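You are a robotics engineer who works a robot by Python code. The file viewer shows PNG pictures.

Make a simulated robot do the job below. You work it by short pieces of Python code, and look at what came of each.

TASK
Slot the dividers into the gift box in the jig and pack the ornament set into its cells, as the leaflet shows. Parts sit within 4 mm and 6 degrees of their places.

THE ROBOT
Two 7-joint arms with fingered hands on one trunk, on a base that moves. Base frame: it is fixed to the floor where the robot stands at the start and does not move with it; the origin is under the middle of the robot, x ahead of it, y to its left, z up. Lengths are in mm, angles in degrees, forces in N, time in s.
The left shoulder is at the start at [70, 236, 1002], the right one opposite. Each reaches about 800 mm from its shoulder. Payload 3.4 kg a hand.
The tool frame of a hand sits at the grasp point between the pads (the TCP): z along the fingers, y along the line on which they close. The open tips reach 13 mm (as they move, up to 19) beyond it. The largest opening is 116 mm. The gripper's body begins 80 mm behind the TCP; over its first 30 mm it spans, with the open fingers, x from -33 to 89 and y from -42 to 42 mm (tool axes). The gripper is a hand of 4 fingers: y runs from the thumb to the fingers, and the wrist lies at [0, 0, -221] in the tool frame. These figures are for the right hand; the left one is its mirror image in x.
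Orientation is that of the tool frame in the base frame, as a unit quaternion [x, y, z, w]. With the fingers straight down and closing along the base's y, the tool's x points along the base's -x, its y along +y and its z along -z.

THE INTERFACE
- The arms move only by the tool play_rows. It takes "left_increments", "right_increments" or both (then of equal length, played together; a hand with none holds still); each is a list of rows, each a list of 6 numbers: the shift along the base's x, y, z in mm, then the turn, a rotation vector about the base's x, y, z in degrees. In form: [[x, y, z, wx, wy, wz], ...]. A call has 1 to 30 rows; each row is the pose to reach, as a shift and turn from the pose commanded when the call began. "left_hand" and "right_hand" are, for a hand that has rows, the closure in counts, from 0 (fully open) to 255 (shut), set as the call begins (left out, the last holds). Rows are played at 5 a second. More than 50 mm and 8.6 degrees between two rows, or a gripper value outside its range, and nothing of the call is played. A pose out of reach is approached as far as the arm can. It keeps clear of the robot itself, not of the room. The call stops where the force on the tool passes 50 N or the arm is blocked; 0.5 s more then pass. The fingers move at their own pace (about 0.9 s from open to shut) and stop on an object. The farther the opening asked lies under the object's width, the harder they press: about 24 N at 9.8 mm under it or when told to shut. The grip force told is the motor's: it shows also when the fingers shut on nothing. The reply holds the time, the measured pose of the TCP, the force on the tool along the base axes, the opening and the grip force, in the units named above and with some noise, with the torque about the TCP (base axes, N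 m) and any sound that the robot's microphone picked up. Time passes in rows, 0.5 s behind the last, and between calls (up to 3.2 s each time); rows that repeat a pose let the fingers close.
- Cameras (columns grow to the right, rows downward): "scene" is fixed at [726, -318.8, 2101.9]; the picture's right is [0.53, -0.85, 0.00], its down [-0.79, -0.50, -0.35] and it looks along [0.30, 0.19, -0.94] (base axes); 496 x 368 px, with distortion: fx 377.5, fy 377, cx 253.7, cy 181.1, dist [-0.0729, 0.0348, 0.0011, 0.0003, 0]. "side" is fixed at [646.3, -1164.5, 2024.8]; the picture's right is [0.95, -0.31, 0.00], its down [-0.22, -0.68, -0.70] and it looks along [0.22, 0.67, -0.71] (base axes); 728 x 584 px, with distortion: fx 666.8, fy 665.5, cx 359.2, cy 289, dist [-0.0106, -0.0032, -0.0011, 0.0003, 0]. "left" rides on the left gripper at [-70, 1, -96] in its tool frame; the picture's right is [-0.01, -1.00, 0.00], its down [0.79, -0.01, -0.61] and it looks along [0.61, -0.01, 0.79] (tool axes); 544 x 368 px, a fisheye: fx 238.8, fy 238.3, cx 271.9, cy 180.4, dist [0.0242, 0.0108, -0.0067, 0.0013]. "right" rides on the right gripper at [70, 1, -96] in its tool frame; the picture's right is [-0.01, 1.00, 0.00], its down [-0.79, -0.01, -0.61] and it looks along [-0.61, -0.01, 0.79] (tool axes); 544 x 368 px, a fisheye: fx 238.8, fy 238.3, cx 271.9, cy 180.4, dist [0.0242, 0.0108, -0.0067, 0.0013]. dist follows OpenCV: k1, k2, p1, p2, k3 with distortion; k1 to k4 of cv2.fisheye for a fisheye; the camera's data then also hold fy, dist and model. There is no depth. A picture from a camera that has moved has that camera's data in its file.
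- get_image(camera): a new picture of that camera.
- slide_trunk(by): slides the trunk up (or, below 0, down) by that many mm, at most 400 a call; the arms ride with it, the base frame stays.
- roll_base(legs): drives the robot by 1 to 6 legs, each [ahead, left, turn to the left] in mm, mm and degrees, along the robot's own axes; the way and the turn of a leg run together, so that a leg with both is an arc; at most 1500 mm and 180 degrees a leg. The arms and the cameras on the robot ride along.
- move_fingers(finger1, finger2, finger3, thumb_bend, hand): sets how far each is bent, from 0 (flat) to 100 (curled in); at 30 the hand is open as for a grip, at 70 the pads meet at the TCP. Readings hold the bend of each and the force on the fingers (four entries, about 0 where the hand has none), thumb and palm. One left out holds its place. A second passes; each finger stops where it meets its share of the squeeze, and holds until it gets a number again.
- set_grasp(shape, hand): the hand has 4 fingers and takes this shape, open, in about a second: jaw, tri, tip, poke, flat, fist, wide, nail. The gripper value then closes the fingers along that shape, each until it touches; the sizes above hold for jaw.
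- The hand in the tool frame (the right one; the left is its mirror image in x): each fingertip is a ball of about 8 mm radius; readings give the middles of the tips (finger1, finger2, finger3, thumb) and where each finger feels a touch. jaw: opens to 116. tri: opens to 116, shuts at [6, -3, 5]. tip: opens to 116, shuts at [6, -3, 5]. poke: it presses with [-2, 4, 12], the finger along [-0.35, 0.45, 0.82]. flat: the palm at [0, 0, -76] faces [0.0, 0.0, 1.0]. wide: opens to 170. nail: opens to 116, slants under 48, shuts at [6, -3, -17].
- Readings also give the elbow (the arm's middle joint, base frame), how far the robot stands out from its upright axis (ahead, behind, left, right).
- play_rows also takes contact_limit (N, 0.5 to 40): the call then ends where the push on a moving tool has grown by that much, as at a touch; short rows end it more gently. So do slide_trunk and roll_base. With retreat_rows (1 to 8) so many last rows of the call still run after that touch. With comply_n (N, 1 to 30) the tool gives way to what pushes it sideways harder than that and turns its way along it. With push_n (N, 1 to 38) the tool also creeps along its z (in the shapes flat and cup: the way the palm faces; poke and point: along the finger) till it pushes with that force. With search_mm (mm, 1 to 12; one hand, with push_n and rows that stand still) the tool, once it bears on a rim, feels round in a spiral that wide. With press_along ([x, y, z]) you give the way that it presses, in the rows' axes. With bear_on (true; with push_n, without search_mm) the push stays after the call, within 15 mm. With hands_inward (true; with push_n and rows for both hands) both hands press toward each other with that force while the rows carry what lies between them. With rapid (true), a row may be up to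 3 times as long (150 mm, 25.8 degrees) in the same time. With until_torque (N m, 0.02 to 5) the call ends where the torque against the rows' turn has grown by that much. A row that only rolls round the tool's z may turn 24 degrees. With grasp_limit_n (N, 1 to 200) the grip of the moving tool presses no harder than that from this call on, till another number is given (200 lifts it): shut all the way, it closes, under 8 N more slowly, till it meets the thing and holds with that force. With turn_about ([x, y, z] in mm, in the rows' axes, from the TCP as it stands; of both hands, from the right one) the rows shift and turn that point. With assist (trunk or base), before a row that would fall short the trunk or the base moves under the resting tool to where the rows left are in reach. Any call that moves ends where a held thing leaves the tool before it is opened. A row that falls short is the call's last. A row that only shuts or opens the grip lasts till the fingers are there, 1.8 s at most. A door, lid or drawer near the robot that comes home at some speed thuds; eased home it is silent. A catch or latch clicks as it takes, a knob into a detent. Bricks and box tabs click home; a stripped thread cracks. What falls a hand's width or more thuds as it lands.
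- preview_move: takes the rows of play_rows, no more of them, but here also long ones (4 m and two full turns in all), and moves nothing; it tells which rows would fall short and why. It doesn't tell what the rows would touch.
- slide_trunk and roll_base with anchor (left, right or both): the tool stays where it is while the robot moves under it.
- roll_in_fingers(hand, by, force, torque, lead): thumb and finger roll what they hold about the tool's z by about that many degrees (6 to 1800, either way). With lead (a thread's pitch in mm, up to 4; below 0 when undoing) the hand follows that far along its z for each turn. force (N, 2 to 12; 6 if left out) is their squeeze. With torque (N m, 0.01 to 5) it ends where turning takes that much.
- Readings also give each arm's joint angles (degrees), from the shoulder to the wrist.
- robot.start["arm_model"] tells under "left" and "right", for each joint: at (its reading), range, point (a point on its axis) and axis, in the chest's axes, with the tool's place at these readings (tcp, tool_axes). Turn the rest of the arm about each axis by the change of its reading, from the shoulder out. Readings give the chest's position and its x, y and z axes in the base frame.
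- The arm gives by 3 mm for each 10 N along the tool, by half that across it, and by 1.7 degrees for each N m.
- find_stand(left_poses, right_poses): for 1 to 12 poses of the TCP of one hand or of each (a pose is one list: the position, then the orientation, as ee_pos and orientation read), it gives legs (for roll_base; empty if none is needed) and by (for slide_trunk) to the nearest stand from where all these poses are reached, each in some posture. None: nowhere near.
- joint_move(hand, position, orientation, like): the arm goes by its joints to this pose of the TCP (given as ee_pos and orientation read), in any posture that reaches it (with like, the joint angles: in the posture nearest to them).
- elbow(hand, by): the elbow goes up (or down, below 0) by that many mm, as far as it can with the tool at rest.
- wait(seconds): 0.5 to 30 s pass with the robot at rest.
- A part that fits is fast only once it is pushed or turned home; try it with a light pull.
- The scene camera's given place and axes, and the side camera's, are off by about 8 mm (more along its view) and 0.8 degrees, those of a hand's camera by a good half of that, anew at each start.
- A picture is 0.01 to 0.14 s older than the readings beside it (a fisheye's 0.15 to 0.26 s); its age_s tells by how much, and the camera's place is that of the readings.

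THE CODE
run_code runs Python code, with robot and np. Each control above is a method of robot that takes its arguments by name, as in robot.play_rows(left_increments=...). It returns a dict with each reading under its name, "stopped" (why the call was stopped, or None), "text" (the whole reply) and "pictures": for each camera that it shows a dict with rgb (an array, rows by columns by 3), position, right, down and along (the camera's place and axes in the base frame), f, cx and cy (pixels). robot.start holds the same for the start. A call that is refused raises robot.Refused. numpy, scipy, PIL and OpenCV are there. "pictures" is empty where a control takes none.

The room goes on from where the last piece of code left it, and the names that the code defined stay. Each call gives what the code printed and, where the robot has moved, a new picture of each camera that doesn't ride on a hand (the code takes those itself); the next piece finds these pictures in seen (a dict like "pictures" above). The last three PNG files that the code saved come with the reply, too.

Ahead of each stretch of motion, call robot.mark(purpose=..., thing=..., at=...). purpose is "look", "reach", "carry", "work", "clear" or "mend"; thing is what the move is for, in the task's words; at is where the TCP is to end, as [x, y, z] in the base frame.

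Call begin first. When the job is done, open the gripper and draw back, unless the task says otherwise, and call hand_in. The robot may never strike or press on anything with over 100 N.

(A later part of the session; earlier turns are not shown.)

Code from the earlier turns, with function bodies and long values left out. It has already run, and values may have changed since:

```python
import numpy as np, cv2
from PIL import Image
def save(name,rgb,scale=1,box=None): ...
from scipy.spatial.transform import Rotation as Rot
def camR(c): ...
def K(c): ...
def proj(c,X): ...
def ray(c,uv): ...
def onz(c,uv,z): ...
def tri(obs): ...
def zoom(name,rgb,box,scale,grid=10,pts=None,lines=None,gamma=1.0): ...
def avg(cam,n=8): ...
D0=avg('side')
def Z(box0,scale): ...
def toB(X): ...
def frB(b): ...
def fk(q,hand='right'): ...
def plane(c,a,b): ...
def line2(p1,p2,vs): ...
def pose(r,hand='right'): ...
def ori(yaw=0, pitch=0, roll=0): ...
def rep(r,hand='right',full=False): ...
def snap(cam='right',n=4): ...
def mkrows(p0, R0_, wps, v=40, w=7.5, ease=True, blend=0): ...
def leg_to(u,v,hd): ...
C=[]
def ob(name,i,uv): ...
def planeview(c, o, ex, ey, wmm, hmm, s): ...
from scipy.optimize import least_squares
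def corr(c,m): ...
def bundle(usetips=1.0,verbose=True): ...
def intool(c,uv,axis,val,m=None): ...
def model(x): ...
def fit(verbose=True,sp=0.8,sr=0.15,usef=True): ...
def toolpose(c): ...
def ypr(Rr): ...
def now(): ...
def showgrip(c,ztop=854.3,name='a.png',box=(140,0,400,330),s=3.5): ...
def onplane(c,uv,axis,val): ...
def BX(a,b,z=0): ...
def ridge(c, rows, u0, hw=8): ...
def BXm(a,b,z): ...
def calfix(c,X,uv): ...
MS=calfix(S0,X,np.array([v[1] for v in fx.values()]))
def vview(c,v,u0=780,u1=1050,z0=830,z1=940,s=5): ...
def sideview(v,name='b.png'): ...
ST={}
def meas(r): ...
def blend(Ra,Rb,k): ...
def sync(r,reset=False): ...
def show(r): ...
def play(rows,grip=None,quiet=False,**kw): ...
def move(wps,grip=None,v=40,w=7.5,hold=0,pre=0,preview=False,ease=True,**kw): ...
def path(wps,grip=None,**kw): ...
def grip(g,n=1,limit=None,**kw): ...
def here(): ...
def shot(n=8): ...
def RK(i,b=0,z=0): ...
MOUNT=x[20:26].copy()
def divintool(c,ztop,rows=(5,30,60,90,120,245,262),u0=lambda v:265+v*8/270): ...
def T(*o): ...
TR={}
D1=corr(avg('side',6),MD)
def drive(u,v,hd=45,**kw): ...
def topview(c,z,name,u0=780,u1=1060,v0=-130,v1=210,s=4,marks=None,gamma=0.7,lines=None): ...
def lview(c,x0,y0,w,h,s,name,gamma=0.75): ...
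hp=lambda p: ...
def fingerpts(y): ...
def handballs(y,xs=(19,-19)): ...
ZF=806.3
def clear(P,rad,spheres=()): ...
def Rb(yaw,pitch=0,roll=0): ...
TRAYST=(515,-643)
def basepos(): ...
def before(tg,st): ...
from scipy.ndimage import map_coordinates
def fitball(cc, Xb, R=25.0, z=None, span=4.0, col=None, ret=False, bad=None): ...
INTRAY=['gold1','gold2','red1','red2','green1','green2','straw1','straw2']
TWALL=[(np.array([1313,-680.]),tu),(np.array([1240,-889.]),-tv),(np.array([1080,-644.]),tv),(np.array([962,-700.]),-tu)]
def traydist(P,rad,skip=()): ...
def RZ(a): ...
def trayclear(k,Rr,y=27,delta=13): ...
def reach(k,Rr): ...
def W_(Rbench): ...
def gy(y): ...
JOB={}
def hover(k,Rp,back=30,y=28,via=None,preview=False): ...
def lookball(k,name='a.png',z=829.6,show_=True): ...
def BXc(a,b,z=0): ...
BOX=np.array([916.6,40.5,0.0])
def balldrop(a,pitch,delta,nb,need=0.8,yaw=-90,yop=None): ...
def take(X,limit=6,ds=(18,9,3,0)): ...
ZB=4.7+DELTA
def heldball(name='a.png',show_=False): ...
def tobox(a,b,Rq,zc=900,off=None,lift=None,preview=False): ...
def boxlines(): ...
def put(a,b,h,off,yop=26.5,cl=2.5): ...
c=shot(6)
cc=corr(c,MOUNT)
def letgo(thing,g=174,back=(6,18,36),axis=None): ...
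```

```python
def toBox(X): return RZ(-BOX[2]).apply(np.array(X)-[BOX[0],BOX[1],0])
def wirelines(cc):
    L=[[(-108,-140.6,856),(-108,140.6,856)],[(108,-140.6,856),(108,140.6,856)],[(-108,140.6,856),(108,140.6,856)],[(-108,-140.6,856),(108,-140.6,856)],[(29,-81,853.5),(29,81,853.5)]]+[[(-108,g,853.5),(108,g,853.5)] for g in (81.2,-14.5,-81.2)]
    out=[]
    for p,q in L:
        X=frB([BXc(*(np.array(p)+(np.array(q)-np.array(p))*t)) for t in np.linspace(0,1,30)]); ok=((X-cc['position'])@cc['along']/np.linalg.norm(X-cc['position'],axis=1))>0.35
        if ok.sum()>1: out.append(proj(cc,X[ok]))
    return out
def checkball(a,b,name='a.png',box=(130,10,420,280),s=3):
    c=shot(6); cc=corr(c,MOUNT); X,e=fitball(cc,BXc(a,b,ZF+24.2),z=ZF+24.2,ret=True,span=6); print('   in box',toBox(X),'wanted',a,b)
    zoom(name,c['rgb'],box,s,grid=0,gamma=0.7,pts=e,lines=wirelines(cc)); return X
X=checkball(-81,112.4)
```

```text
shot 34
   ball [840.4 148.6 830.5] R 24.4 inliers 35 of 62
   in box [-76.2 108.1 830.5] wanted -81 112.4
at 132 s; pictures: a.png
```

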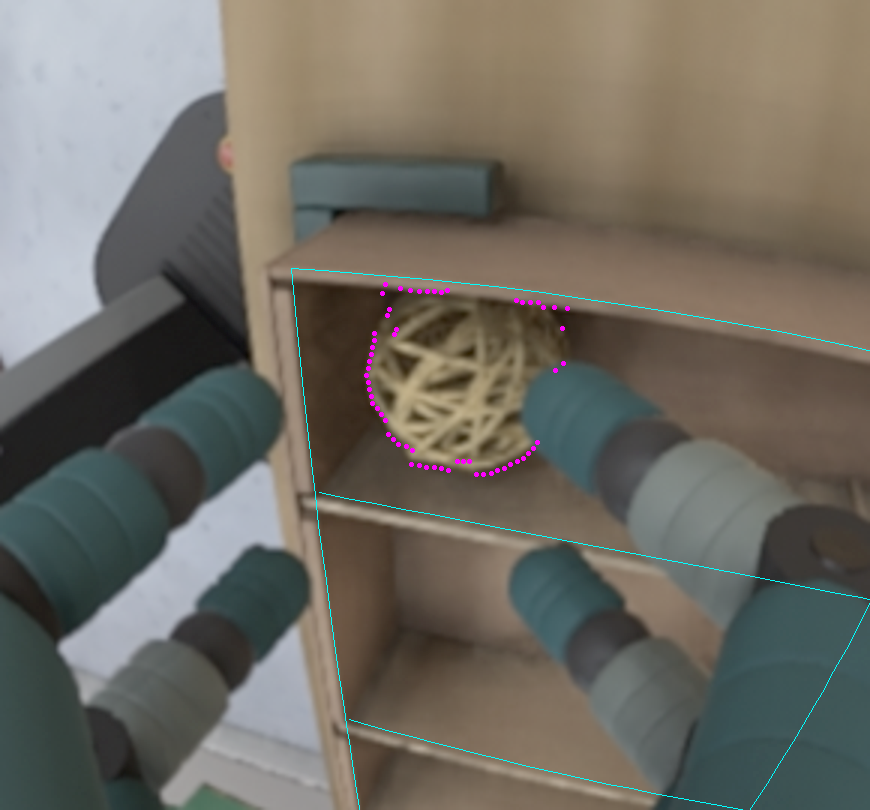

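```python
def ballrot(cA,XA,cB,XB,R=23.5,rng=24):
    dA=toB(cA['position'])-XA; dA/=np.linalg.norm(dA); dB=toB(cB['position'])-XB; dB/=np.linalg.norm(dB)
    n=np.random.RandomState(1).normal(size=(30000,3)); n/=np.linalg.norm(n,axis=1)[:,None]; n=n[(n@dA>0.8)&(n@dB>0.72)]
    def samp(c,X,n):
        uv=proj(c,frB(X+R*n)); return map_coordinates(c['rgb'][...,0].astype(float),[uv[:,1],uv[:,0]],order=1)
    a=samp(cA,XA,n); best=[]
    for rx in range(-rng,rng+1,3):
        for ry in range(-rng,rng+1,3):
            for rz in (-6,0,6):
                b=samp(cB,XB,Rot.from_rotvec(np.radians([rx,ry,rz])).apply(n)); best.append((np.corrcoef(a,b)[0,1],rx,ry,rz))
    best.sort(reverse=True); return [(round(x[0],2),)+x[1:] for x in best[:4]]
cA=corr(C[33],MOUNT); XA=toB(C[33]['p']+C[33]['R'].apply([0,-0.4,10.4])); print(toBox(XA))
print('drop',ballrot(cA,XA,corr(C[34],MOUNT),X))
cA=corr(C[29],MOUNT); cB=corr(C[30],MOUNT)
print('pick',ballrot(cA,np.array([1208,-755,829.2]),cB,toB(C[30]['p']+C[30]['R'].apply([0,-0.4,10.4])),rng=12))
c1=snap('right',4); print(np.abs(c1['rgb'].astype(float)-C[34]['rgb'])[110:165,255:315].mean())
```

```text
[-79.3 111.6 849. ]
drop [(np.float64(0.6), -3, -3, 0), (np.float64(0.59), -3, 0, 0), (np.float64(0.58), -3, 3, 6), (np.float64(0.56), -3, 0, 6)]
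pick [(np.float64(0.9), 0, 0, 0), (np.float64(0.82), 3, 0, 0), (np.float64(0.76), -3, 3, 6), (np.float64(0.75), 0, 3, 6)]
0.6365656565656566
at 132 s; pictures: none, as the robot has not moved
```

```python
def spheretop(c,X,R=24.2,s=5):
    xs,ys=np.meshgrid(np.arange(-26,26,1/s),np.arange(-26,26,1/s)); uu=-ys; vv=-xs; zz=np.sqrt(np.maximum(R*R-uu**2-vv**2,0))
    uv=proj(c,frB(X+np.stack([uu,vv,zz],-1).reshape(-1,3))).reshape(xs.shape+(2,)).astype(np.float32)
    im=cv2.remap(c['rgb'],uv[...,0],uv[...,1],cv2.INTER_CUBIC); im[zz==0]=0; return im
rows=[]
for i in (25,26,29):
    cc=corr(C[i],MOUNT); rows.append(np.hstack([spheretop(cc,TR[k]) for k in ('gold1','gold2','red1','red2')]))
Image.fromarray(np.vstack(rows)).save('a.png')
```

```text
at 132 s; pictures: a.png
```

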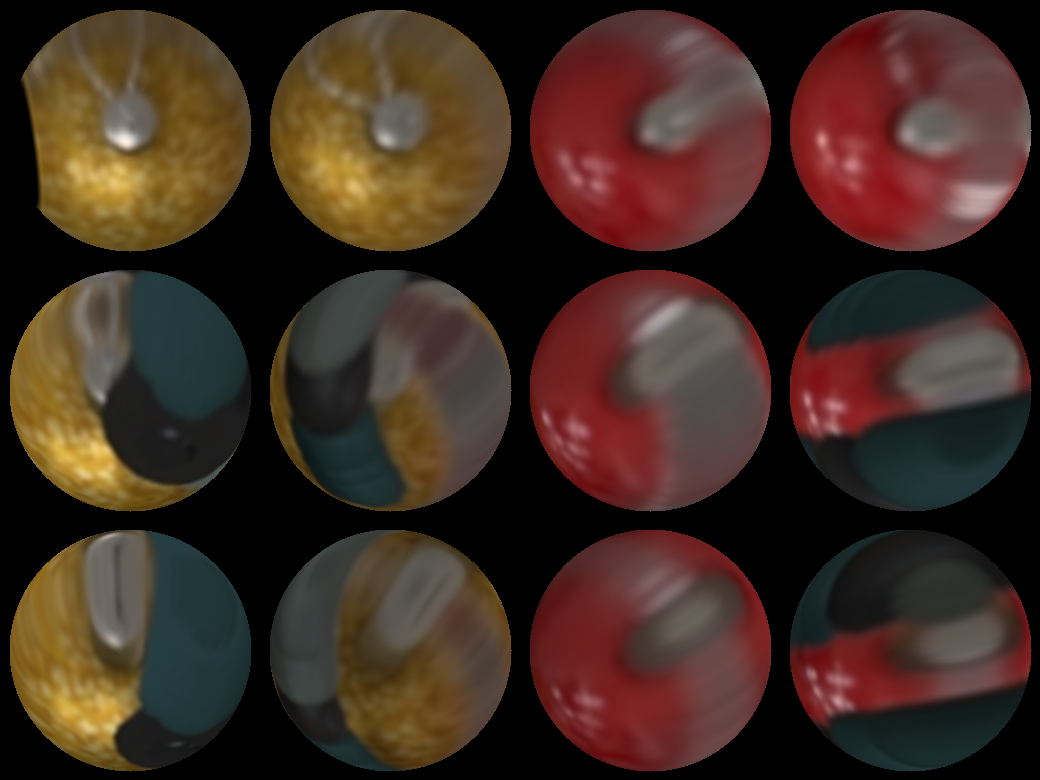

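```python
for k in INTRAY: TR[k][2]=829.2
def trayclear(k,Rr,y=29,delta=6):
    Hb=handballs(y); return traydist(TR[k]+Rr.apply(Hb[:,:3]-[0,0,4.7+delta]),Hb[:,3],(k,))
def reach(k,Rr,st=None):
    st=st or TRAYST; w=TR[k]+Rr.apply([0,0,-221-11]); sh=np.array([st[0]+215,st[1]-120,1146]); return int(np.linalg.norm(w-sh))
for k in ('red2','red1','green1','green2'):
    print(k,reach(k,Rb(0)),[(yw,trayclear(k,Rb(yw))) for yw in (-90,-45,-30,-20,-10,0)])
```

```text
red2 499 [(-90, ('red1', 9.0)), (-45, ('red1', 4.9)), (-30, ('wall1', 2.7)), (-20, ('wall1', 1.7)), (-10, ('wall1', 1.9)), (0, ('wall1', 3.2))]
red1 568 [(-90, ('wall0', 5.5)), (-45, ('red2', 4.9)), (-30, ('wall1', 1.9)), (-20, ('wall1', 1.0)), (-10, ('wall1', 1.1)), (0, ('wall1', 2.5))]
green1 488 [(-90, ('straw2', 8.0)), (-45, ('straw2', 3.6)), (-30, ('wall2', 2.3)), (-20, ('wall2', 1.4)), (-10, ('wall2', 1.6)), (0, ('wall2', 2.9))]
green2 418 [(-90, ('floor', 22.1)), (-45, ('straw2', 19.6)), (-30, ('straw2', 15.2)), (-20, ('straw2', 13.6)), (-10, ('straw2', 14.3)), (0, ('straw2', 17.0))]
at 132 s; pictures: none, as the robot has not moved
```

```python
def totray(k,Rp,thing,back=55,y=28,zmin=918,X=None,off=None,via=None,preview=False,umax=1105):
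    JOB.update(k=k,Rp=Rp); X=TR[k] if X is None else np.array(X,float); off=np.array([0,0,ZB]) if off is None else np.array(off,float)
    g=X-Rp.apply(off); tg=g-Rp.apply([0,0,back]); pre=before(tg,TRAYST); pre[2]=max(pre[2],zmin); pre[0]=min(pre[0],umax); h=here()
    wp=[([h[0]+(pre[0]-h[0])*0.1,h[1]+(pre[1]-h[1])*0.1,max(pre[2],h[2])+2],None)]+(via or [])+[(pre,W_(Rp))]
    if preview: return move(wp,preview=True,w=8.3,v=46)
    robot.mark(purpose='reach',thing=thing,at=frB(g).tolist())
    r=move(wp,grip=gy(y),w=8.3,v=46,quiet=True)
    if r['stopped'] or np.linalg.norm(toB(ST['m'])-pre)>6: show(r); raise SystemExit('short')
    return drive(*TRAYST)
Rp=Rb(-8)
totray('red2',Rp,'',preview=True)
r=totray('red2',Rp,'red bauble in the tray')
```

```text
14 every row is in reach
right fingertips at the last pose, as now bent (base frame): [[1107.0, 6.0, 913.0], [1145.0, 9.0, 914.0], [1149.0, -43.0, 913.0], [1112.0, -47.0, 914.0]]
t 139.9 stop None | est [1225.8 -843.1  918.5] [-7.91, -0.19, 0.33] meas [1225.8 -843.1  918.5] F [-0.7  1.1  0.7] M [-0.01, -0.02, 0.02] gap 40.0 grip 0.1 ff [0.0, 0.0, 0.0, 0.1, 0.0, 0.1]
   tips [[18.7, 28.0, 5.5], [-19.4, 28.4, 5.1], [-19.1, -28.2, 4.7], [18.9, -28.2, 4.2]] q [96.3, 94.2, -96.8, 75.7, 89.9, -89.3, -55.8] chest 1148.2 base [ 526.8 -646.1] 44.6
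at 140 s; pictures: scene, side
```

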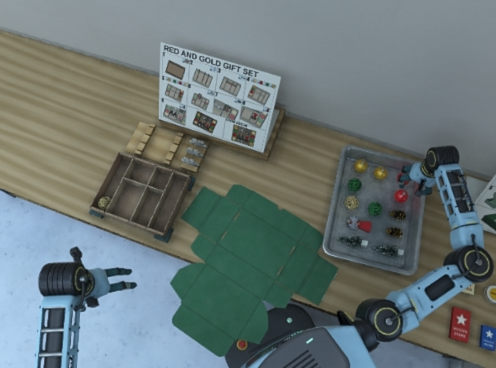

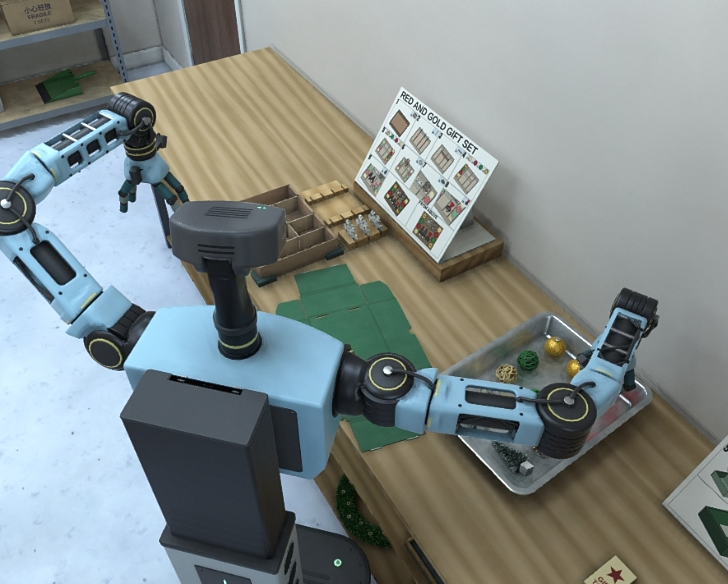

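```python
def lookball(k,name='a.png',z=829.2,box=(100,0,440,300),s=2.6,span=4):
    c=shot(6); cc=corr(c,MOUNT); X,e=fitball(cc,TR[k],z=z,ret=True,span=span)
    print('   shift',X-TR[k],'in tool',c['R'].inv().apply(frB(X)-c['p']))
    L=[proj(cc,frB([list(p0+n*21+np.array([-n[1],n[0]])*t)+[855] for t in np.linspace(-200,200,40)])) for p0,n in TWALL]
    L=[l[(np.hypot(*(l-[272,180]).T)<270)] for l in L]
    zoom(name,c['rgb'],box,s,grid=0,gamma=0.8,pts=e,lines=[l for l in L if len(l)>1])
    im=Image.open(name); im.paste(Image.fromarray(spheretop(cc,X,s=3.5)),(0,im.height-182)); im.save(name)
    return X
X=lookball('red2')
```

```text
shot 35
   ball [1215.  -842.9  829.2] R 24.2 inliers 89 of 90
   shift [-0.8  1.3  0. ] in tool [10.3 -1.7 89.4]
at 140 s; pictures: a.png
```

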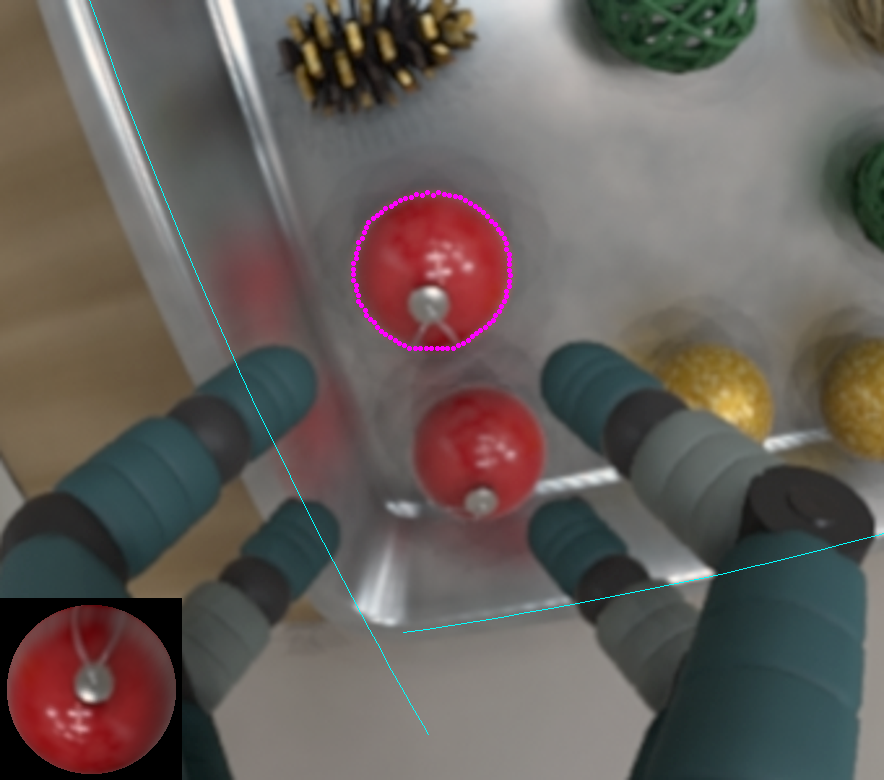

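```python
TRAYST=(506,-643)
def take(X,limit=6,ds=(50,26,12,4,0),cl=None):
    k=JOB['k']; Rp=JOB['Rp']; TR[k]=np.array(X,float); tg=TR[k]-Rp.apply([0,0,ZB])
    tg=tg+toB(ST['cp']-ST['p'])*0.7; ax=Rp.apply([0,0,1]); dist=(tg-here())@ax; ds=[d for d in ds if d<dist-10]
    if cl:
        far=[d for d in ds if d>=12]
        if far: move([(tg-ax*far[0],W_(Rp))]+[(tg-ax*d,None) for d in far[1:]],quiet=True,ease=False,w=8.3)
        r=path([(tg-ax*d,W_(Rp)) for d in (8,4,1.5,0)],contact_limit=cl,quiet=True)
    else:
        r=move([(tg-ax*ds[0],W_(Rp))]+[(tg-ax*d,None) for d in ds[1:]],quiet=True,ease=False,w=8.3)
    if r['stopped']: show(r); return r
    r=grip(255,2,limit=limit); print('   touch',r.get('right_touch')); return r
JOB['Rp']=Rb(-4)
r=take(X,cl=2.5)
```

```text
t 143.1 stop None | est [1215.9 -843.3  840.3] [-3.87, 0.01, -0.24] meas [1216.2 -843.4  840.4] F [-0.5 -0.6 -0.9] M [0.02, 0.03, -0.02] gap 32.7 grip 3.6 ff [3.3, 3.2, 3.4, 0.0, 2.9, 0.0]
   tips [[18.7, 23.8, 4.2], [-19.2, 23.5, 4.3], [-19.0, -23.1, 5.0], [18.4, -23.4, 3.4]] q [88.1, 93.6, -103.7, 76.7, 93.5, -74.9, -58.6] chest 1148.5 base [ 526.8 -646.1] 44.6
   touch [[15.1, 18.7, 5.7], [-15.0, 19.7, 5.9], [-15.5, -17.9, 6.0], [14.3, -19.0, 5.8]]
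at 143 s; pictures: scene, side
```

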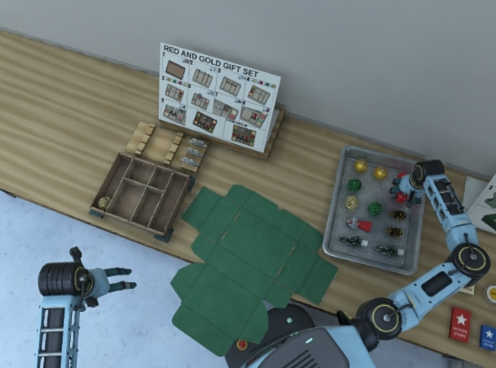

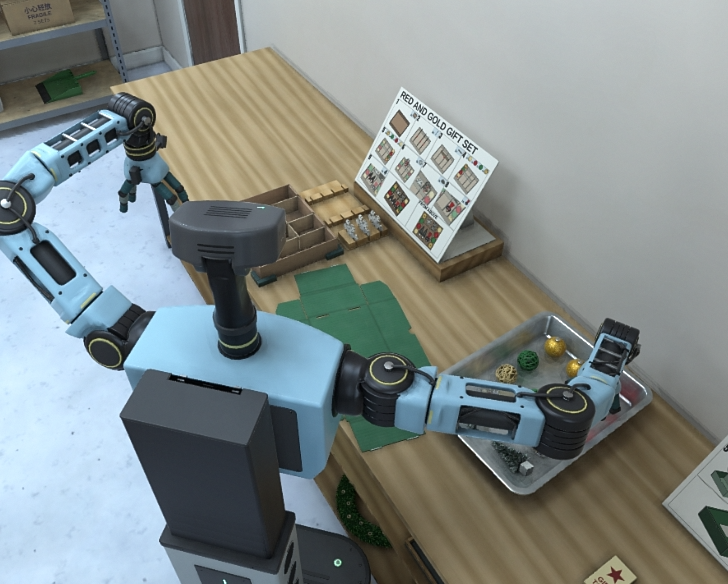

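```python
def capdir(cc,X,hc=29.0,guess=None):
    # finds the cap's bright grey top near the pole and gives the lean of the ball's axis
    from scipy.ndimage import label, center_of_mass
    s=5; im=planeview(cc,[X[0]+14,X[1]+14,X[2]+hc],[0,-1,0],[-1,0,0],28,28,s).astype(float)
    return im
def heldball(name='a.png',show_=False,R=24.2):
    c=shot(6); cc=corr(c,MOUNT); g=toB(c['p']+c['R'].apply([0,0,ZB]))
    X,e=fitball(cc,g,R=R,ret=True); t=c['R'].inv().apply(frB(X)-c['p']); print('   held in tool',t)
    if show_: zoom(name,c['rgb'],(180,80,360,270),3,grid=0,gamma=0.8,pts=e,lines=[proj(cc,frB([X+[0,0,24],X+[0,0,30]]))])
    return t
t=heldball(show_=True)
cc=corr(C[35],MOUNT); zoom('b.png',C[35]['rgb'],(225,65,305,145),6,grid=0,lines=[proj(cc,frB([TR['red2']+[0,0,24],TR['red2']+[0,0,30]]))])
```

```text
shot 36
   ball [1215.8 -842.9  831.4] R 24.2 inliers 55 of 59
   held in tool [0.2 0.4 8.9]
at 143 s; pictures: a.png, b.png
```

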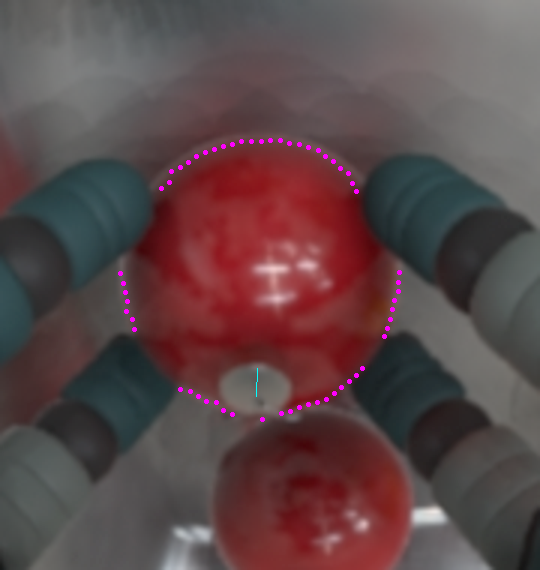

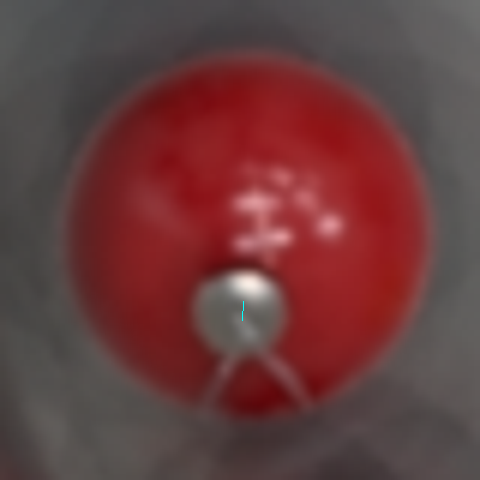

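```python
def carry(thing,a,b,Rq,zc=900,off=None):
    JOB['Rq']=Rq; JOB['thing']=thing; off=np.array([0,0,ZB]) if off is None else np.array(off,float); JOB['off']=off
    robot.mark(purpose='carry',thing=thing,at=frB(BXc(a,b,ZF+24.2)-Rq.apply(off)).tolist())
    h=here(); ax=JOB['Rp'].apply([0,0,1])
    r=tobox(a,b,Rq,zc=zc,off=off,lift=[(h-ax*7,None),(h-ax*28,None)])
    if JOB['k'] in INTRAY: INTRAY.remove(JOB['k'])
    return r
r=carry('red bauble, left column',-27,112.4,Rb(-90))
```

```text
t 151.1 stop None | est [894.3 158.  910.3] [-89.94, 0.19, 0.0] meas [894.3 158.  910.3] F [0.8 0.5 0.5] M [0.03, -0.01, -0.01] gap 32.2 grip 4.2 ff [3.8, 3.2, 3.9, 0.0, 3.6, 0.0]
   tips [[18.7, 23.8, 4.2], [-19.6, 23.3, 4.4], [-19.0, -23.1, 5.0], [17.5, -23.4, 4.0]] q [92.5, 45.3, -95.8, 95.8, 91.0, -85.8, 95.0] chest 1148.5 base [403.6 -51.9] 44.6
at 151 s; pictures: scene, side
```

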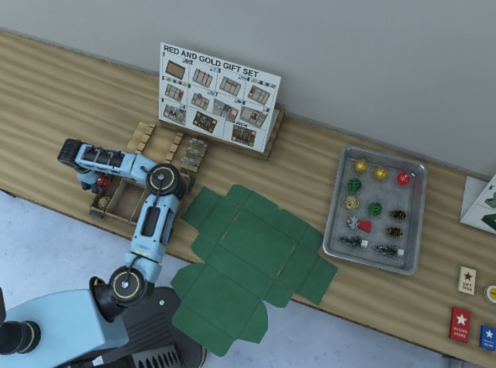

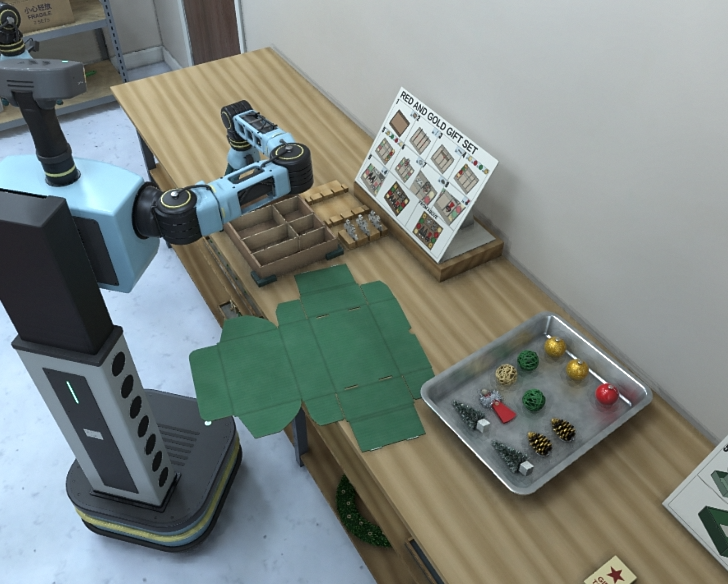

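```python
t=heldball(); c=C[-1]; cc=corr(c,MOUNT)
def register(cc,verbose=True):
    # fits the box's place to the bright tops of the dividers in a hand picture
    g=cc['rgb'].astype(float); gray=g.mean(2); obs=[]
    segs=[('b',gg,np.arange(-100,101,6.)) for gg in (81.2,-14.5,-81.2)]+[('a',29.0,np.arange(-74,75,6.))]
    for kind,val,ts in segs:
        for tt in ts:
            if kind=='b' and abs(tt-29)<7: continue
            if kind=='a' and abs(tt+14.5)<7: continue
            ds=np.arange(-6,6.01,0.25); Pn=[BXc(tt,val+d,853.5) if kind=='b' else BXc(val+d,tt,853.5) for d in ds]; X=frB(Pn)
            uv=proj(cc,X)
            if uv[:,1].min()<2 or uv[:,1].max()>335 or np.hypot(*(uv-[272,180]).T).max()>262: continue
            if np.linalg.norm(uv[0]-uv[-1])<9: continue
            px=np.array([map_coordinates(g[...,k],[uv[:,1],uv[:,0]],order=1) for k in range(3)]).T
            if (px[:,2]>px[:,0]*0.97).any() or (px[:,1]>px[:,0]*1.02).any() or (px[:,0]>px[:,1]*1.75).any(): continue
            pr=px.mean(1); dd=np.gradient(pr); i0,i1=dd.argmax(),dd.argmin(); wd=ds[i1]-ds[i0]
            if not(1.5<wd<4.3) or min(dd[i0],-dd[i1])<0.9: continue
            obs.append((kind,val,tt,(ds[i0]+ds[i1])/2))
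    cp=toBox(toB(cc['position']))
    def f(x):
        r=[]
        for kind,val,tt,d in obs:
            if kind=='b': r.append(x[1]+np.radians(x[2])*tt+x[3]*(val-cp[1])/(cp[2]-853.5)-d)
            else: r.append(x[0]-np.radians(x[2])*tt+x[3]*(val-cp[0])/(cp[2]-853.5)-d)
        return np.r_[np.array(r)/0.5,x[0]/3,x[1]/3,x[2]/0.3,x[3]/1.0]
    s=least_squares(f,np.zeros(4),loss='soft_l1')
    na=sum(o[0]=='a' for o in obs); print('   register: da,db,dyaw,dz',np.round(s.x,2).tolist(),'n',na,len(obs)-na,'rms',round(float(np.sqrt(np.mean(s.fun[:-4]**2)))*0.5,2) if obs else None)
    return s.x
def regcam(cc):
    # the camera moved so that the box stands at its model place
    x=register(cc); c2=dict(cc); Rz_=RZ(-x[2]); cen=frB([BOX[0],BOX[1],0])
    c2['position']=cen+Rz_.apply(cc['position']-frB([x[0],x[1],x[3]])-cen); c2['right'],c2['down'],c2['along']=Rz_.apply(camR(cc)); return c2,x
c2,dx=regcam(cc)
X,e=fitball(c2,BXc(-76,110,ZF+24.2),z=ZF+24.2,ret=True); print(toBox(X))
zoom('a.png',c['rgb'],(60,0,500,320),2.6,grid=0,gamma=0.7,pts=e,lines=wirelines(c2))
c3,_=regcam(corr(C[34],MOUNT)); print(toBox(fitball(c3,BXc(-76,110,ZF+24.2),z=ZF+24.2)))
_=regcam(corr(C[23],MOUNT)); _=regcam(corr(C[31],MOUNT))
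```

```text
shot 37
   ball [894.5 159.3 901.7] R 24.2 inliers 50 of 59
   held in tool [1.3 0.2 8.6]
   register: da,db,dyaw,dz [1.27, -3.57, 0.51, 0.23] n 10 2 rms 0.42
   ball [841.3 147.  830.5] R 25.9 inliers 29 of 64
[-75.3 106.5 830.5]
   register: da,db,dyaw,dz [0.0, -3.48, 0.02, 0.21] n 0 19 rms 0.23
   ball [840.8 152.6 830.5] R 24.6 inliers 34 of 45
[-75.8 112.1 830.5]
   register: da,db,dyaw,dz [0.0, -1.1, 0.01, 1.15] n 0 90 rms 0.29
   register: da,db,dyaw,dz [1.11, 0.53, -0.18, 0.03] n 1 18 rms 0.31
at 151 s; pictures: a.png
```

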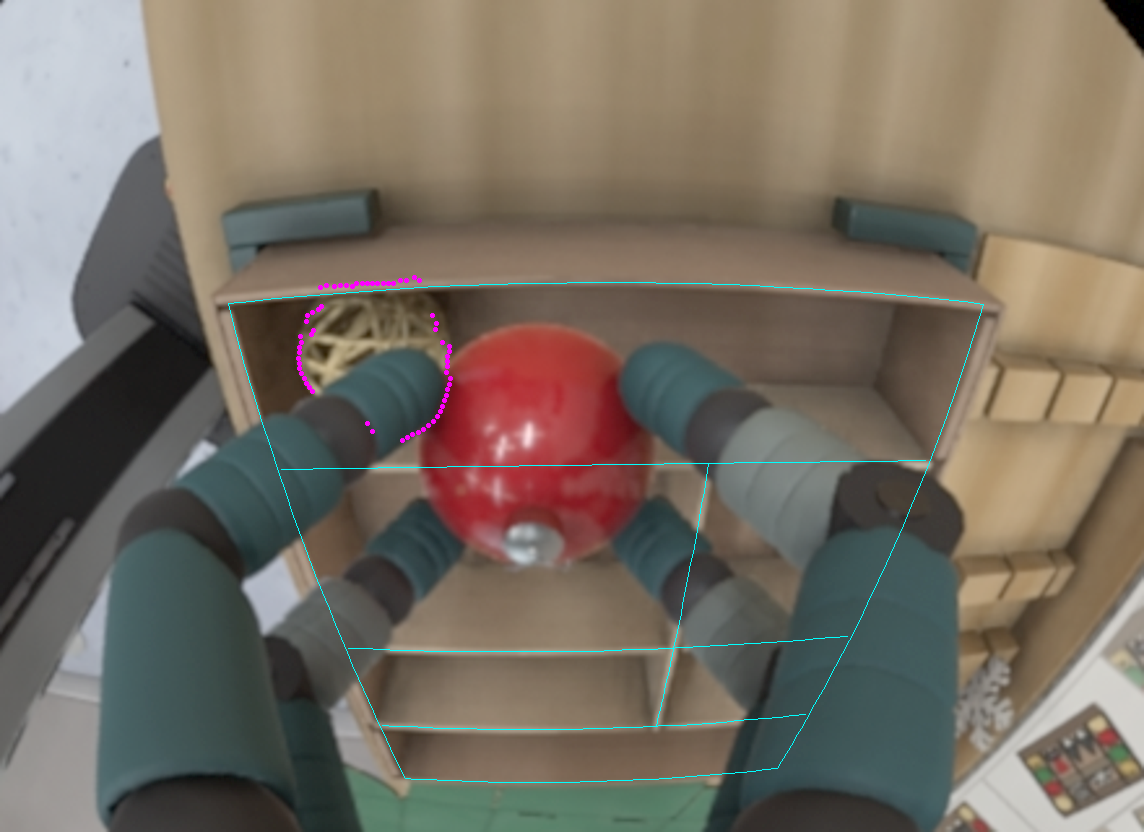

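```python
def shiftpx(A,B,box):
    a=cv2.cvtColor(A,cv2.COLOR_RGB2GRAY).astype(np.float32); b=cv2.cvtColor(B,cv2.COLOR_RGB2GRAY).astype(np.float32)
    hp_=lambda z:z-cv2.GaussianBlur(z,(0,0),3); a=hp_(a); b=hp_(b)
    x0,y0,x1,y1=box; T_=a[y0:y1,x0:x1]; Wm=np.array([[1,0,x0],[0,1,y0]],np.float32)
    cc_,Wm=cv2.findTransformECC(T_,b,Wm,cv2.MOTION_TRANSLATION,(3,100,1e-6),None,1); return round(cc_,2),np.round(Wm[:,2]-[x0,y0],2).tolist()
D2=avg('side',10)
for nm,A in (('start',D0),('after dividers',D1)):
    print(nm,'NR corner',shiftpx(A['rgb'],D2['rgb'],(248,255,272,272)),'FR corner',shiftpx(A['rgb'],D2['rgb'],(322,228,338,246)),'jig',shiftpx(A['rgb'],D2['rgb'],(248,276,280,290)))
print('px per mm in u, v',np.round(proj(D1,frB([[901,-100,855]]))-proj(D1,frB([[900,-100,855]])),2).tolist(),np.round(proj(D1,frB([[900,-99,855]]))-proj(D1,frB([[900,-100,855]])),2).tolist())
ims=[]
for i in (23,31,33,34,37):
    ims.append(planeview(corr(C[i],MOUNT),[860,205,816],[0,-1,0],[-1,0,0],60,85,4.5))
ims=[np.array(Image.fromarray(x).point(lambda v:255*(v/255)**0.7)) for x in ims]
for x in ims: x[::45,::3]=255; x[::3,::45]=255
Image.fromarray(np.hstack(ims)).save('a.png')
```

```text
start NR corner (0.73, [0.69, 0.82]) FR corner (0.71, [0.56, 0.38]) jig (0.97, [0.02, 0.14])
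after dividers NR corner (0.96, [-0.06, -0.09]) FR corner (0.96, [-0.08, 0.01]) jig (0.97, [0.04, 0.12])
px per mm in u, v [[0.34, -0.13]] [[-0.18, -0.22]]
at 151 s; pictures: a.png
```

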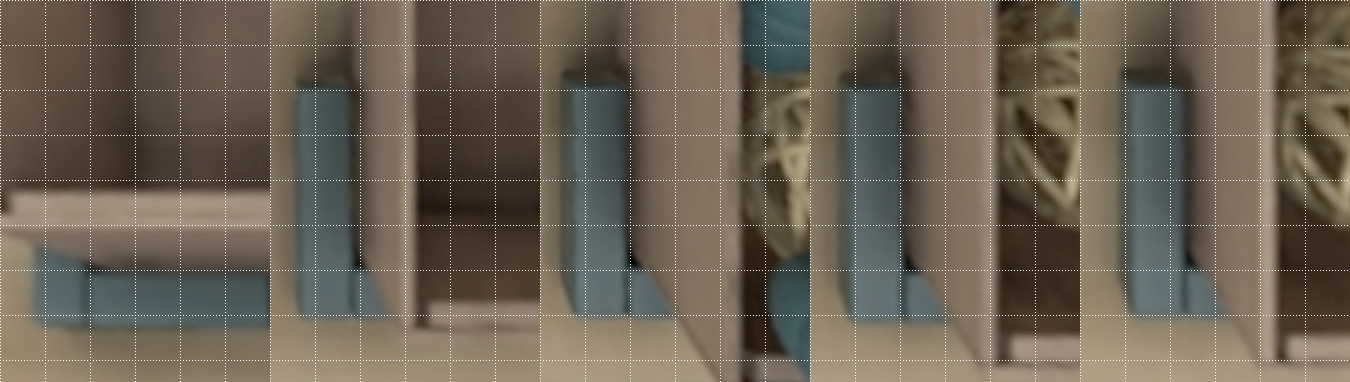

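```python
def aim(a,b,z,dx,off,Rq):
    # commanded TCP that brings the held point to box place (a,b,z), by the last registered picture
    X=np.array([BOX[0],BOX[1],0])+RZ(dx[2]+BOX[2]).apply([a,b,0])+[dx[0],dx[1],z+dx[3]*0.5]
    return X-Rq.apply(off)+toB(ST['cp']-ST['p'])
dx=np.array([1.0,-3.2,0.2,0.2]); off=np.array([0.5,0.2,9.3]); Rq=Rb(-89.9); JOB['Rq']=Rq
tg=aim(-25.5,111.8,ZF+24.2,dx,off,Rq); print(tg)
r=path([(tg+[0,0,z],W_(Rq)) for z in (50,36,26,19,13,8,4,2)],contact_limit=2.5)
```

```text
[891.5 148.5 839.9]
t 154.6 stop None | est [891.3 150.6 842.2] [-89.89, 0.15, 0.02] meas [891.2 151.2 842.3] F [-0.1 -0.2 -1.4] M [-0.0, -0.01, 0.03] gap 32.6 grip 4.5 ff [3.7, 3.4, 3.7, 0.0, 3.4, 0.0]
   tips [[18.7, 23.8, 4.2], [-19.1, 22.6, 4.2], [-18.1, -23.5, 3.7], [19.2, -23.0, 4.2]] q [85.2, 45.8, -98.4, 96.1, 85.0, -78.6, 95.6] chest 1147.3 base [403.6 -51.9] 44.6
at 155 s; pictures: scene, side
```

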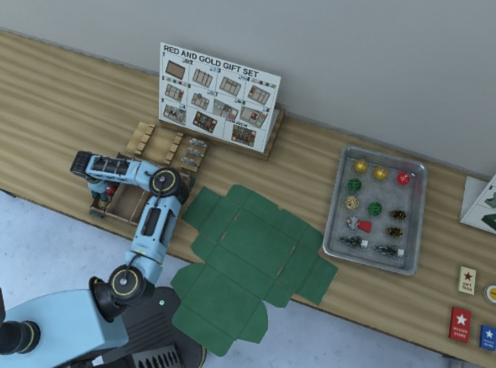

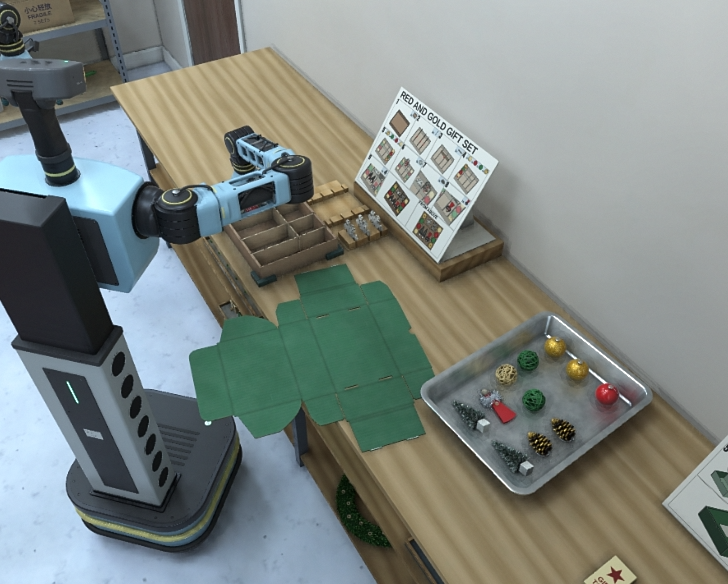

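```python
t=heldball(); c=C[-1]; cc=corr(c,MOUNT); c2,dx=regcam(cc)
held=toBox(toB(c2['position'])+toB(c['p']+c['R'].apply([0.5,0.2,9.3])-cc['position'])); print('held ball in box',held)
zoom('a.png',c['rgb'],(90,40,450,320),3,grid=0,gamma=0.7,lines=wirelines(c2))
```

```text
shot 38
   ball [891.4 148.9 831.2] R 24.2 inliers 28 of 43
   held in tool [-1.7  0.1 11. ]
   register: da,db,dyaw,dz [2.5, -3.14, -0.15, 0.47] n 7 16 rms 1.72
held ball in box [-28.1 113.7 832.4]
at 155 s; pictures: a.png
```

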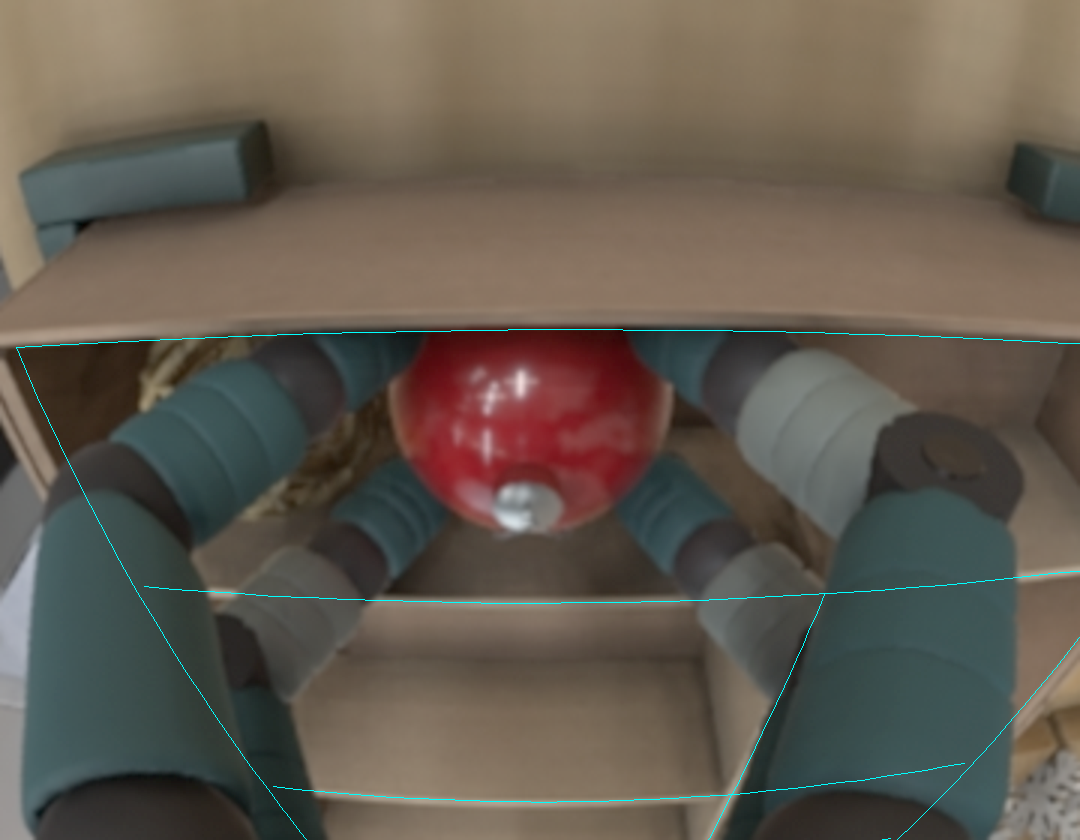

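```python
h=here(); Rc=ST['cR']
robot.mark(purpose='work',thing='straw ball, left column',at=frB(h+[-4.8,-0.8,0]).tolist())
r=path([(h+[-2.4,-0.8,0],Rc),(h+[-4.8,-0.8,0],Rc),(h+[-4.8,-0.8,0],Rc)],contact_limit=2.5,quiet=True); show(r)
robot.mark(purpose='carry',thing='red bauble, left column',at=frB(h+[0.5,-1,-2]).tolist())
r=path([(h+[0.5,-1.0,-0.5],Rc),(h+[0.5,-1.0,-2],Rc)],contact_limit=2.5)
r=letgo('red bauble, left column',g=171,back=(8,24,50))
```

```text
t 155.9 stop None | est [886.7 150.1 841.1] [-89.9, 0.18, -0.02] meas [886.7 150.5 840.6] F [-0.1  0.5 -0.5] M [0.01, -0.01, -0.02] gap 31.9 grip 4.2 ff [3.8, 3.3, 3.7, 0.0, 3.4, 0.0]
   tips [[18.7, 23.8, 4.2], [-19.1, 23.9, 5.5], [-19.2, -22.4, 5.1], [19.2, -23.0, 4.2]] q [85.1, 45.8, -98.3, 96.9, 84.7, -78.7, 96.4] chest 1147.3 base [403.6 -51.9] 44.6
t 156.9 stop None | est [892.2 148.9 840.5] [-89.93, 0.2, -0.04] meas [892.4 148.9 840.7] F [ 0.6 -0.2 -0.8] M [-0.02, 0.01, -0.01] gap 32.5 grip 4.3 ff [3.9, 3.5, 3.9, 0.0, 3.6, 0.0]
   tips [[18.7, 23.8, 4.2], [-18.9, 23.6, 4.3], [-18.5, -22.8, 4.1], [19.2, -23.0, 4.2]] q [84.9, 46.0, -98.2, 96.0, 84.8, -78.6, 95.4] chest 1147.3 base [403.6 -51.9] 44.6
t 159.1 stop None | est [893.1 148.8 889.6] [-89.9, 0.18, 0.02] meas [893.6 148.7 889.2] F [ 1.1 -0.5 -0.8] M [0.01, -0.04, -0.02] gap 38.6 grip 0.0 ff [0.0, 0.0, 0.0, 0.0, 0.0, 0.0]
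   tips [[18.6, 27.1, 4.4], [-18.8, 27.0, 4.7], [-19.4, -27.2, 4.9], [18.2, -26.0, 4.1]] q [89.8, 47.6, -96.1, 98.2, 88.6, -83.7, 95.3] chest 1149.2 base [403.6 -51.9] 44.6
at 159 s; pictures: scene, side
```

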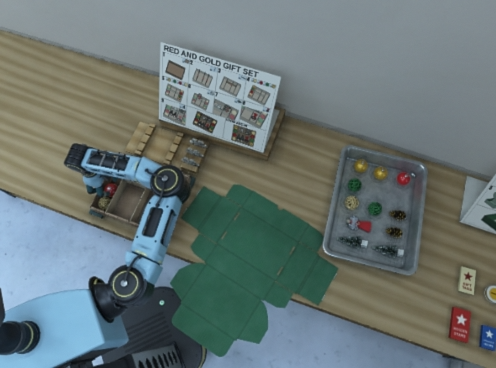

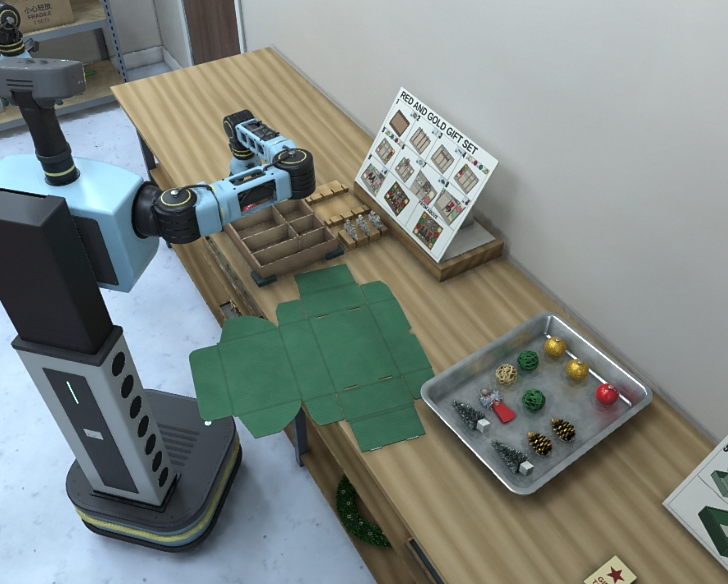

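```python
def fitball2(cc,a,b,z=None,R=None,span=4,wall=True,hand=None):
    # like fitball, but leaves out rays hidden by the box's walls; the radius is held
    z=ZF+24.2 if z is None else z; X,e=fitball(cc,BXc(a,b,z),z=z,ret=True,span=span); cp=toBox(toB(cc['position']))
    d=RZ(-BOX[2]).apply(toB(ray(cc,e))); keep=np.ones(len(d),bool); b0,b1=(82.6,140.6) if b>0 else (-140.6,-82.6)
    for zt_ in (853.5,856):
        q=cp+d*((zt_-cp[2])/d[:,2])[:,None]
        lo,hi=(b0,b1)
        if zt_==856: keep&=(np.abs(q[:,1])<139.4)&(np.abs(q[:,0])<106.8)
        else: keep&=(np.abs(q[:,1])>83.8)
    d=d[keep]; R=R or 24.3
    s=least_squares(lambda x:np.linalg.norm(np.cross(d,np.array([x[0],x[1],z])-cp),axis=1)-R,toBox(X)[:2],loss='cauchy',f_scale=0.4)
    print('   in box',s.x,'inliers',int((np.abs(s.fun)<0.8).sum()),'of',len(d),'wanted',a,b); return s.x,e[keep]
def checkcol(places,name='a.png',box=(60,0,500,300),s=2.6):
    c=shot(6); c2,dx=regcam(corr(c,MOUNT)); pts=[]; L=wirelines(c2)
    for a,b in places:
        try:
            x,e=fitball2(c2,a,b); pts+=list(e); X=BXc(x[0],x[1],ZF+24.2); L.append(proj(c2,frB([X+[0,0,24],X+[0,0,29]])))
        except Exception as ex: print('no fit',a,b)
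    zoom(name,c['rgb'],box,s,grid=0,gamma=0.7,pts=pts,lines=L); return c2
c2=checkcol([(-81,112.4),(-27,112.4)])
```

```text
shot 39
   register: da,db,dyaw,dz [1.53, -2.82, 0.14, 0.24] n 9 17 rms 0.25
   ball [839.  150.  830.5] R 25.9 inliers 28 of 66
   in box [-78.2 106.8] inliers 18 of 47 wanted -81 112.4
   ball [890.6 153.1 830.5] R 23.9 inliers 68 of 83
   in box [-26.1 113. ] inliers 63 of 66 wanted -27 112.4
at 159 s; pictures: a.png
```

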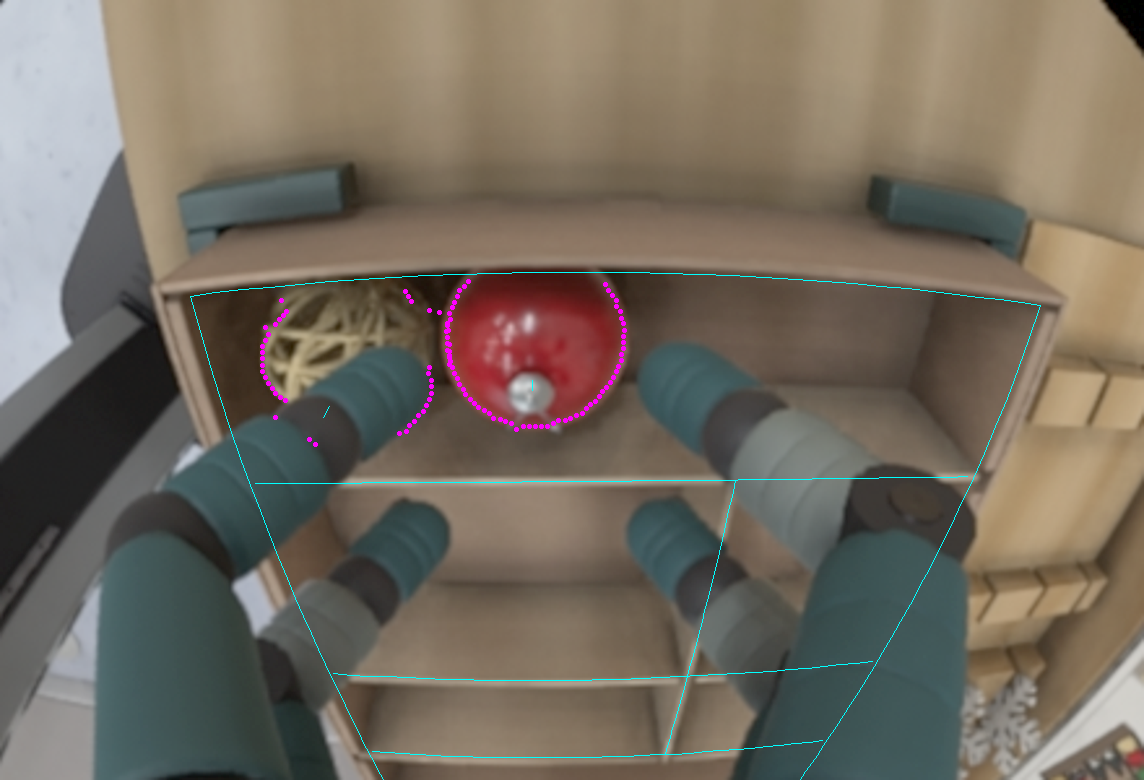

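```python
r=totray('green1',Rb(-90),'green ball in the tray')
```

```text
t 165.2 stop None | est [1197.4 -661.4  917.6] [-90.07, -0.17, 0.18] meas [1197.4 -661.4  917.6] F [ 0.9 -0.5 -0.3] M [0.04, -0.02, 0.01] gap 41.0 grip 0.0 ff [0.1, 0.0, 0.0, 0.0, 0.0, 0.0]
   tips [[19.2, 27.8, 3.9], [-19.6, 27.8, 4.4], [-18.8, -27.8, 5.2], [18.5, -28.2, 3.7]] q [90.5, 74.7, -91.9, 76.3, 90.5, -88.7, 46.2] chest 1149.2 base [ 498.  -625.7] 44.7
at 165 s; pictures: scene, side
```

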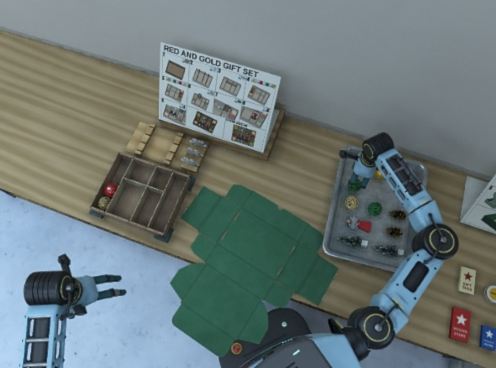

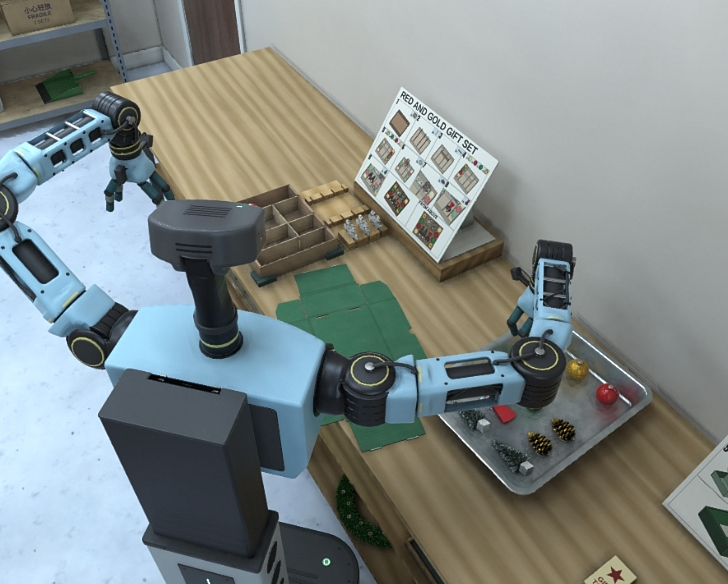

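```python
X=lookball('green1',s=2)
def sceneballs(places,name='b.png',n=10):
    S=corr(avg('scene',n),MS); topview(S,ZF+24.2,name,u0=790,u1=1045,v0=-120,v1=200,s=3,marks=[list(BXc(a,b)[:2])+[24.3] for a,b in places],gamma=0.6)
    return S
S=sceneballs([(-81,112.4),(-27,112.4)])
```

```text
shot 40
   ball [1202.7 -678.   829.2] R 23.9 inliers 85 of 90
   shift [ 0.3 -4.2  0. ] in tool [-16.9   5.6  88.4]
at 165 s; pictures: a.png, b.png
```

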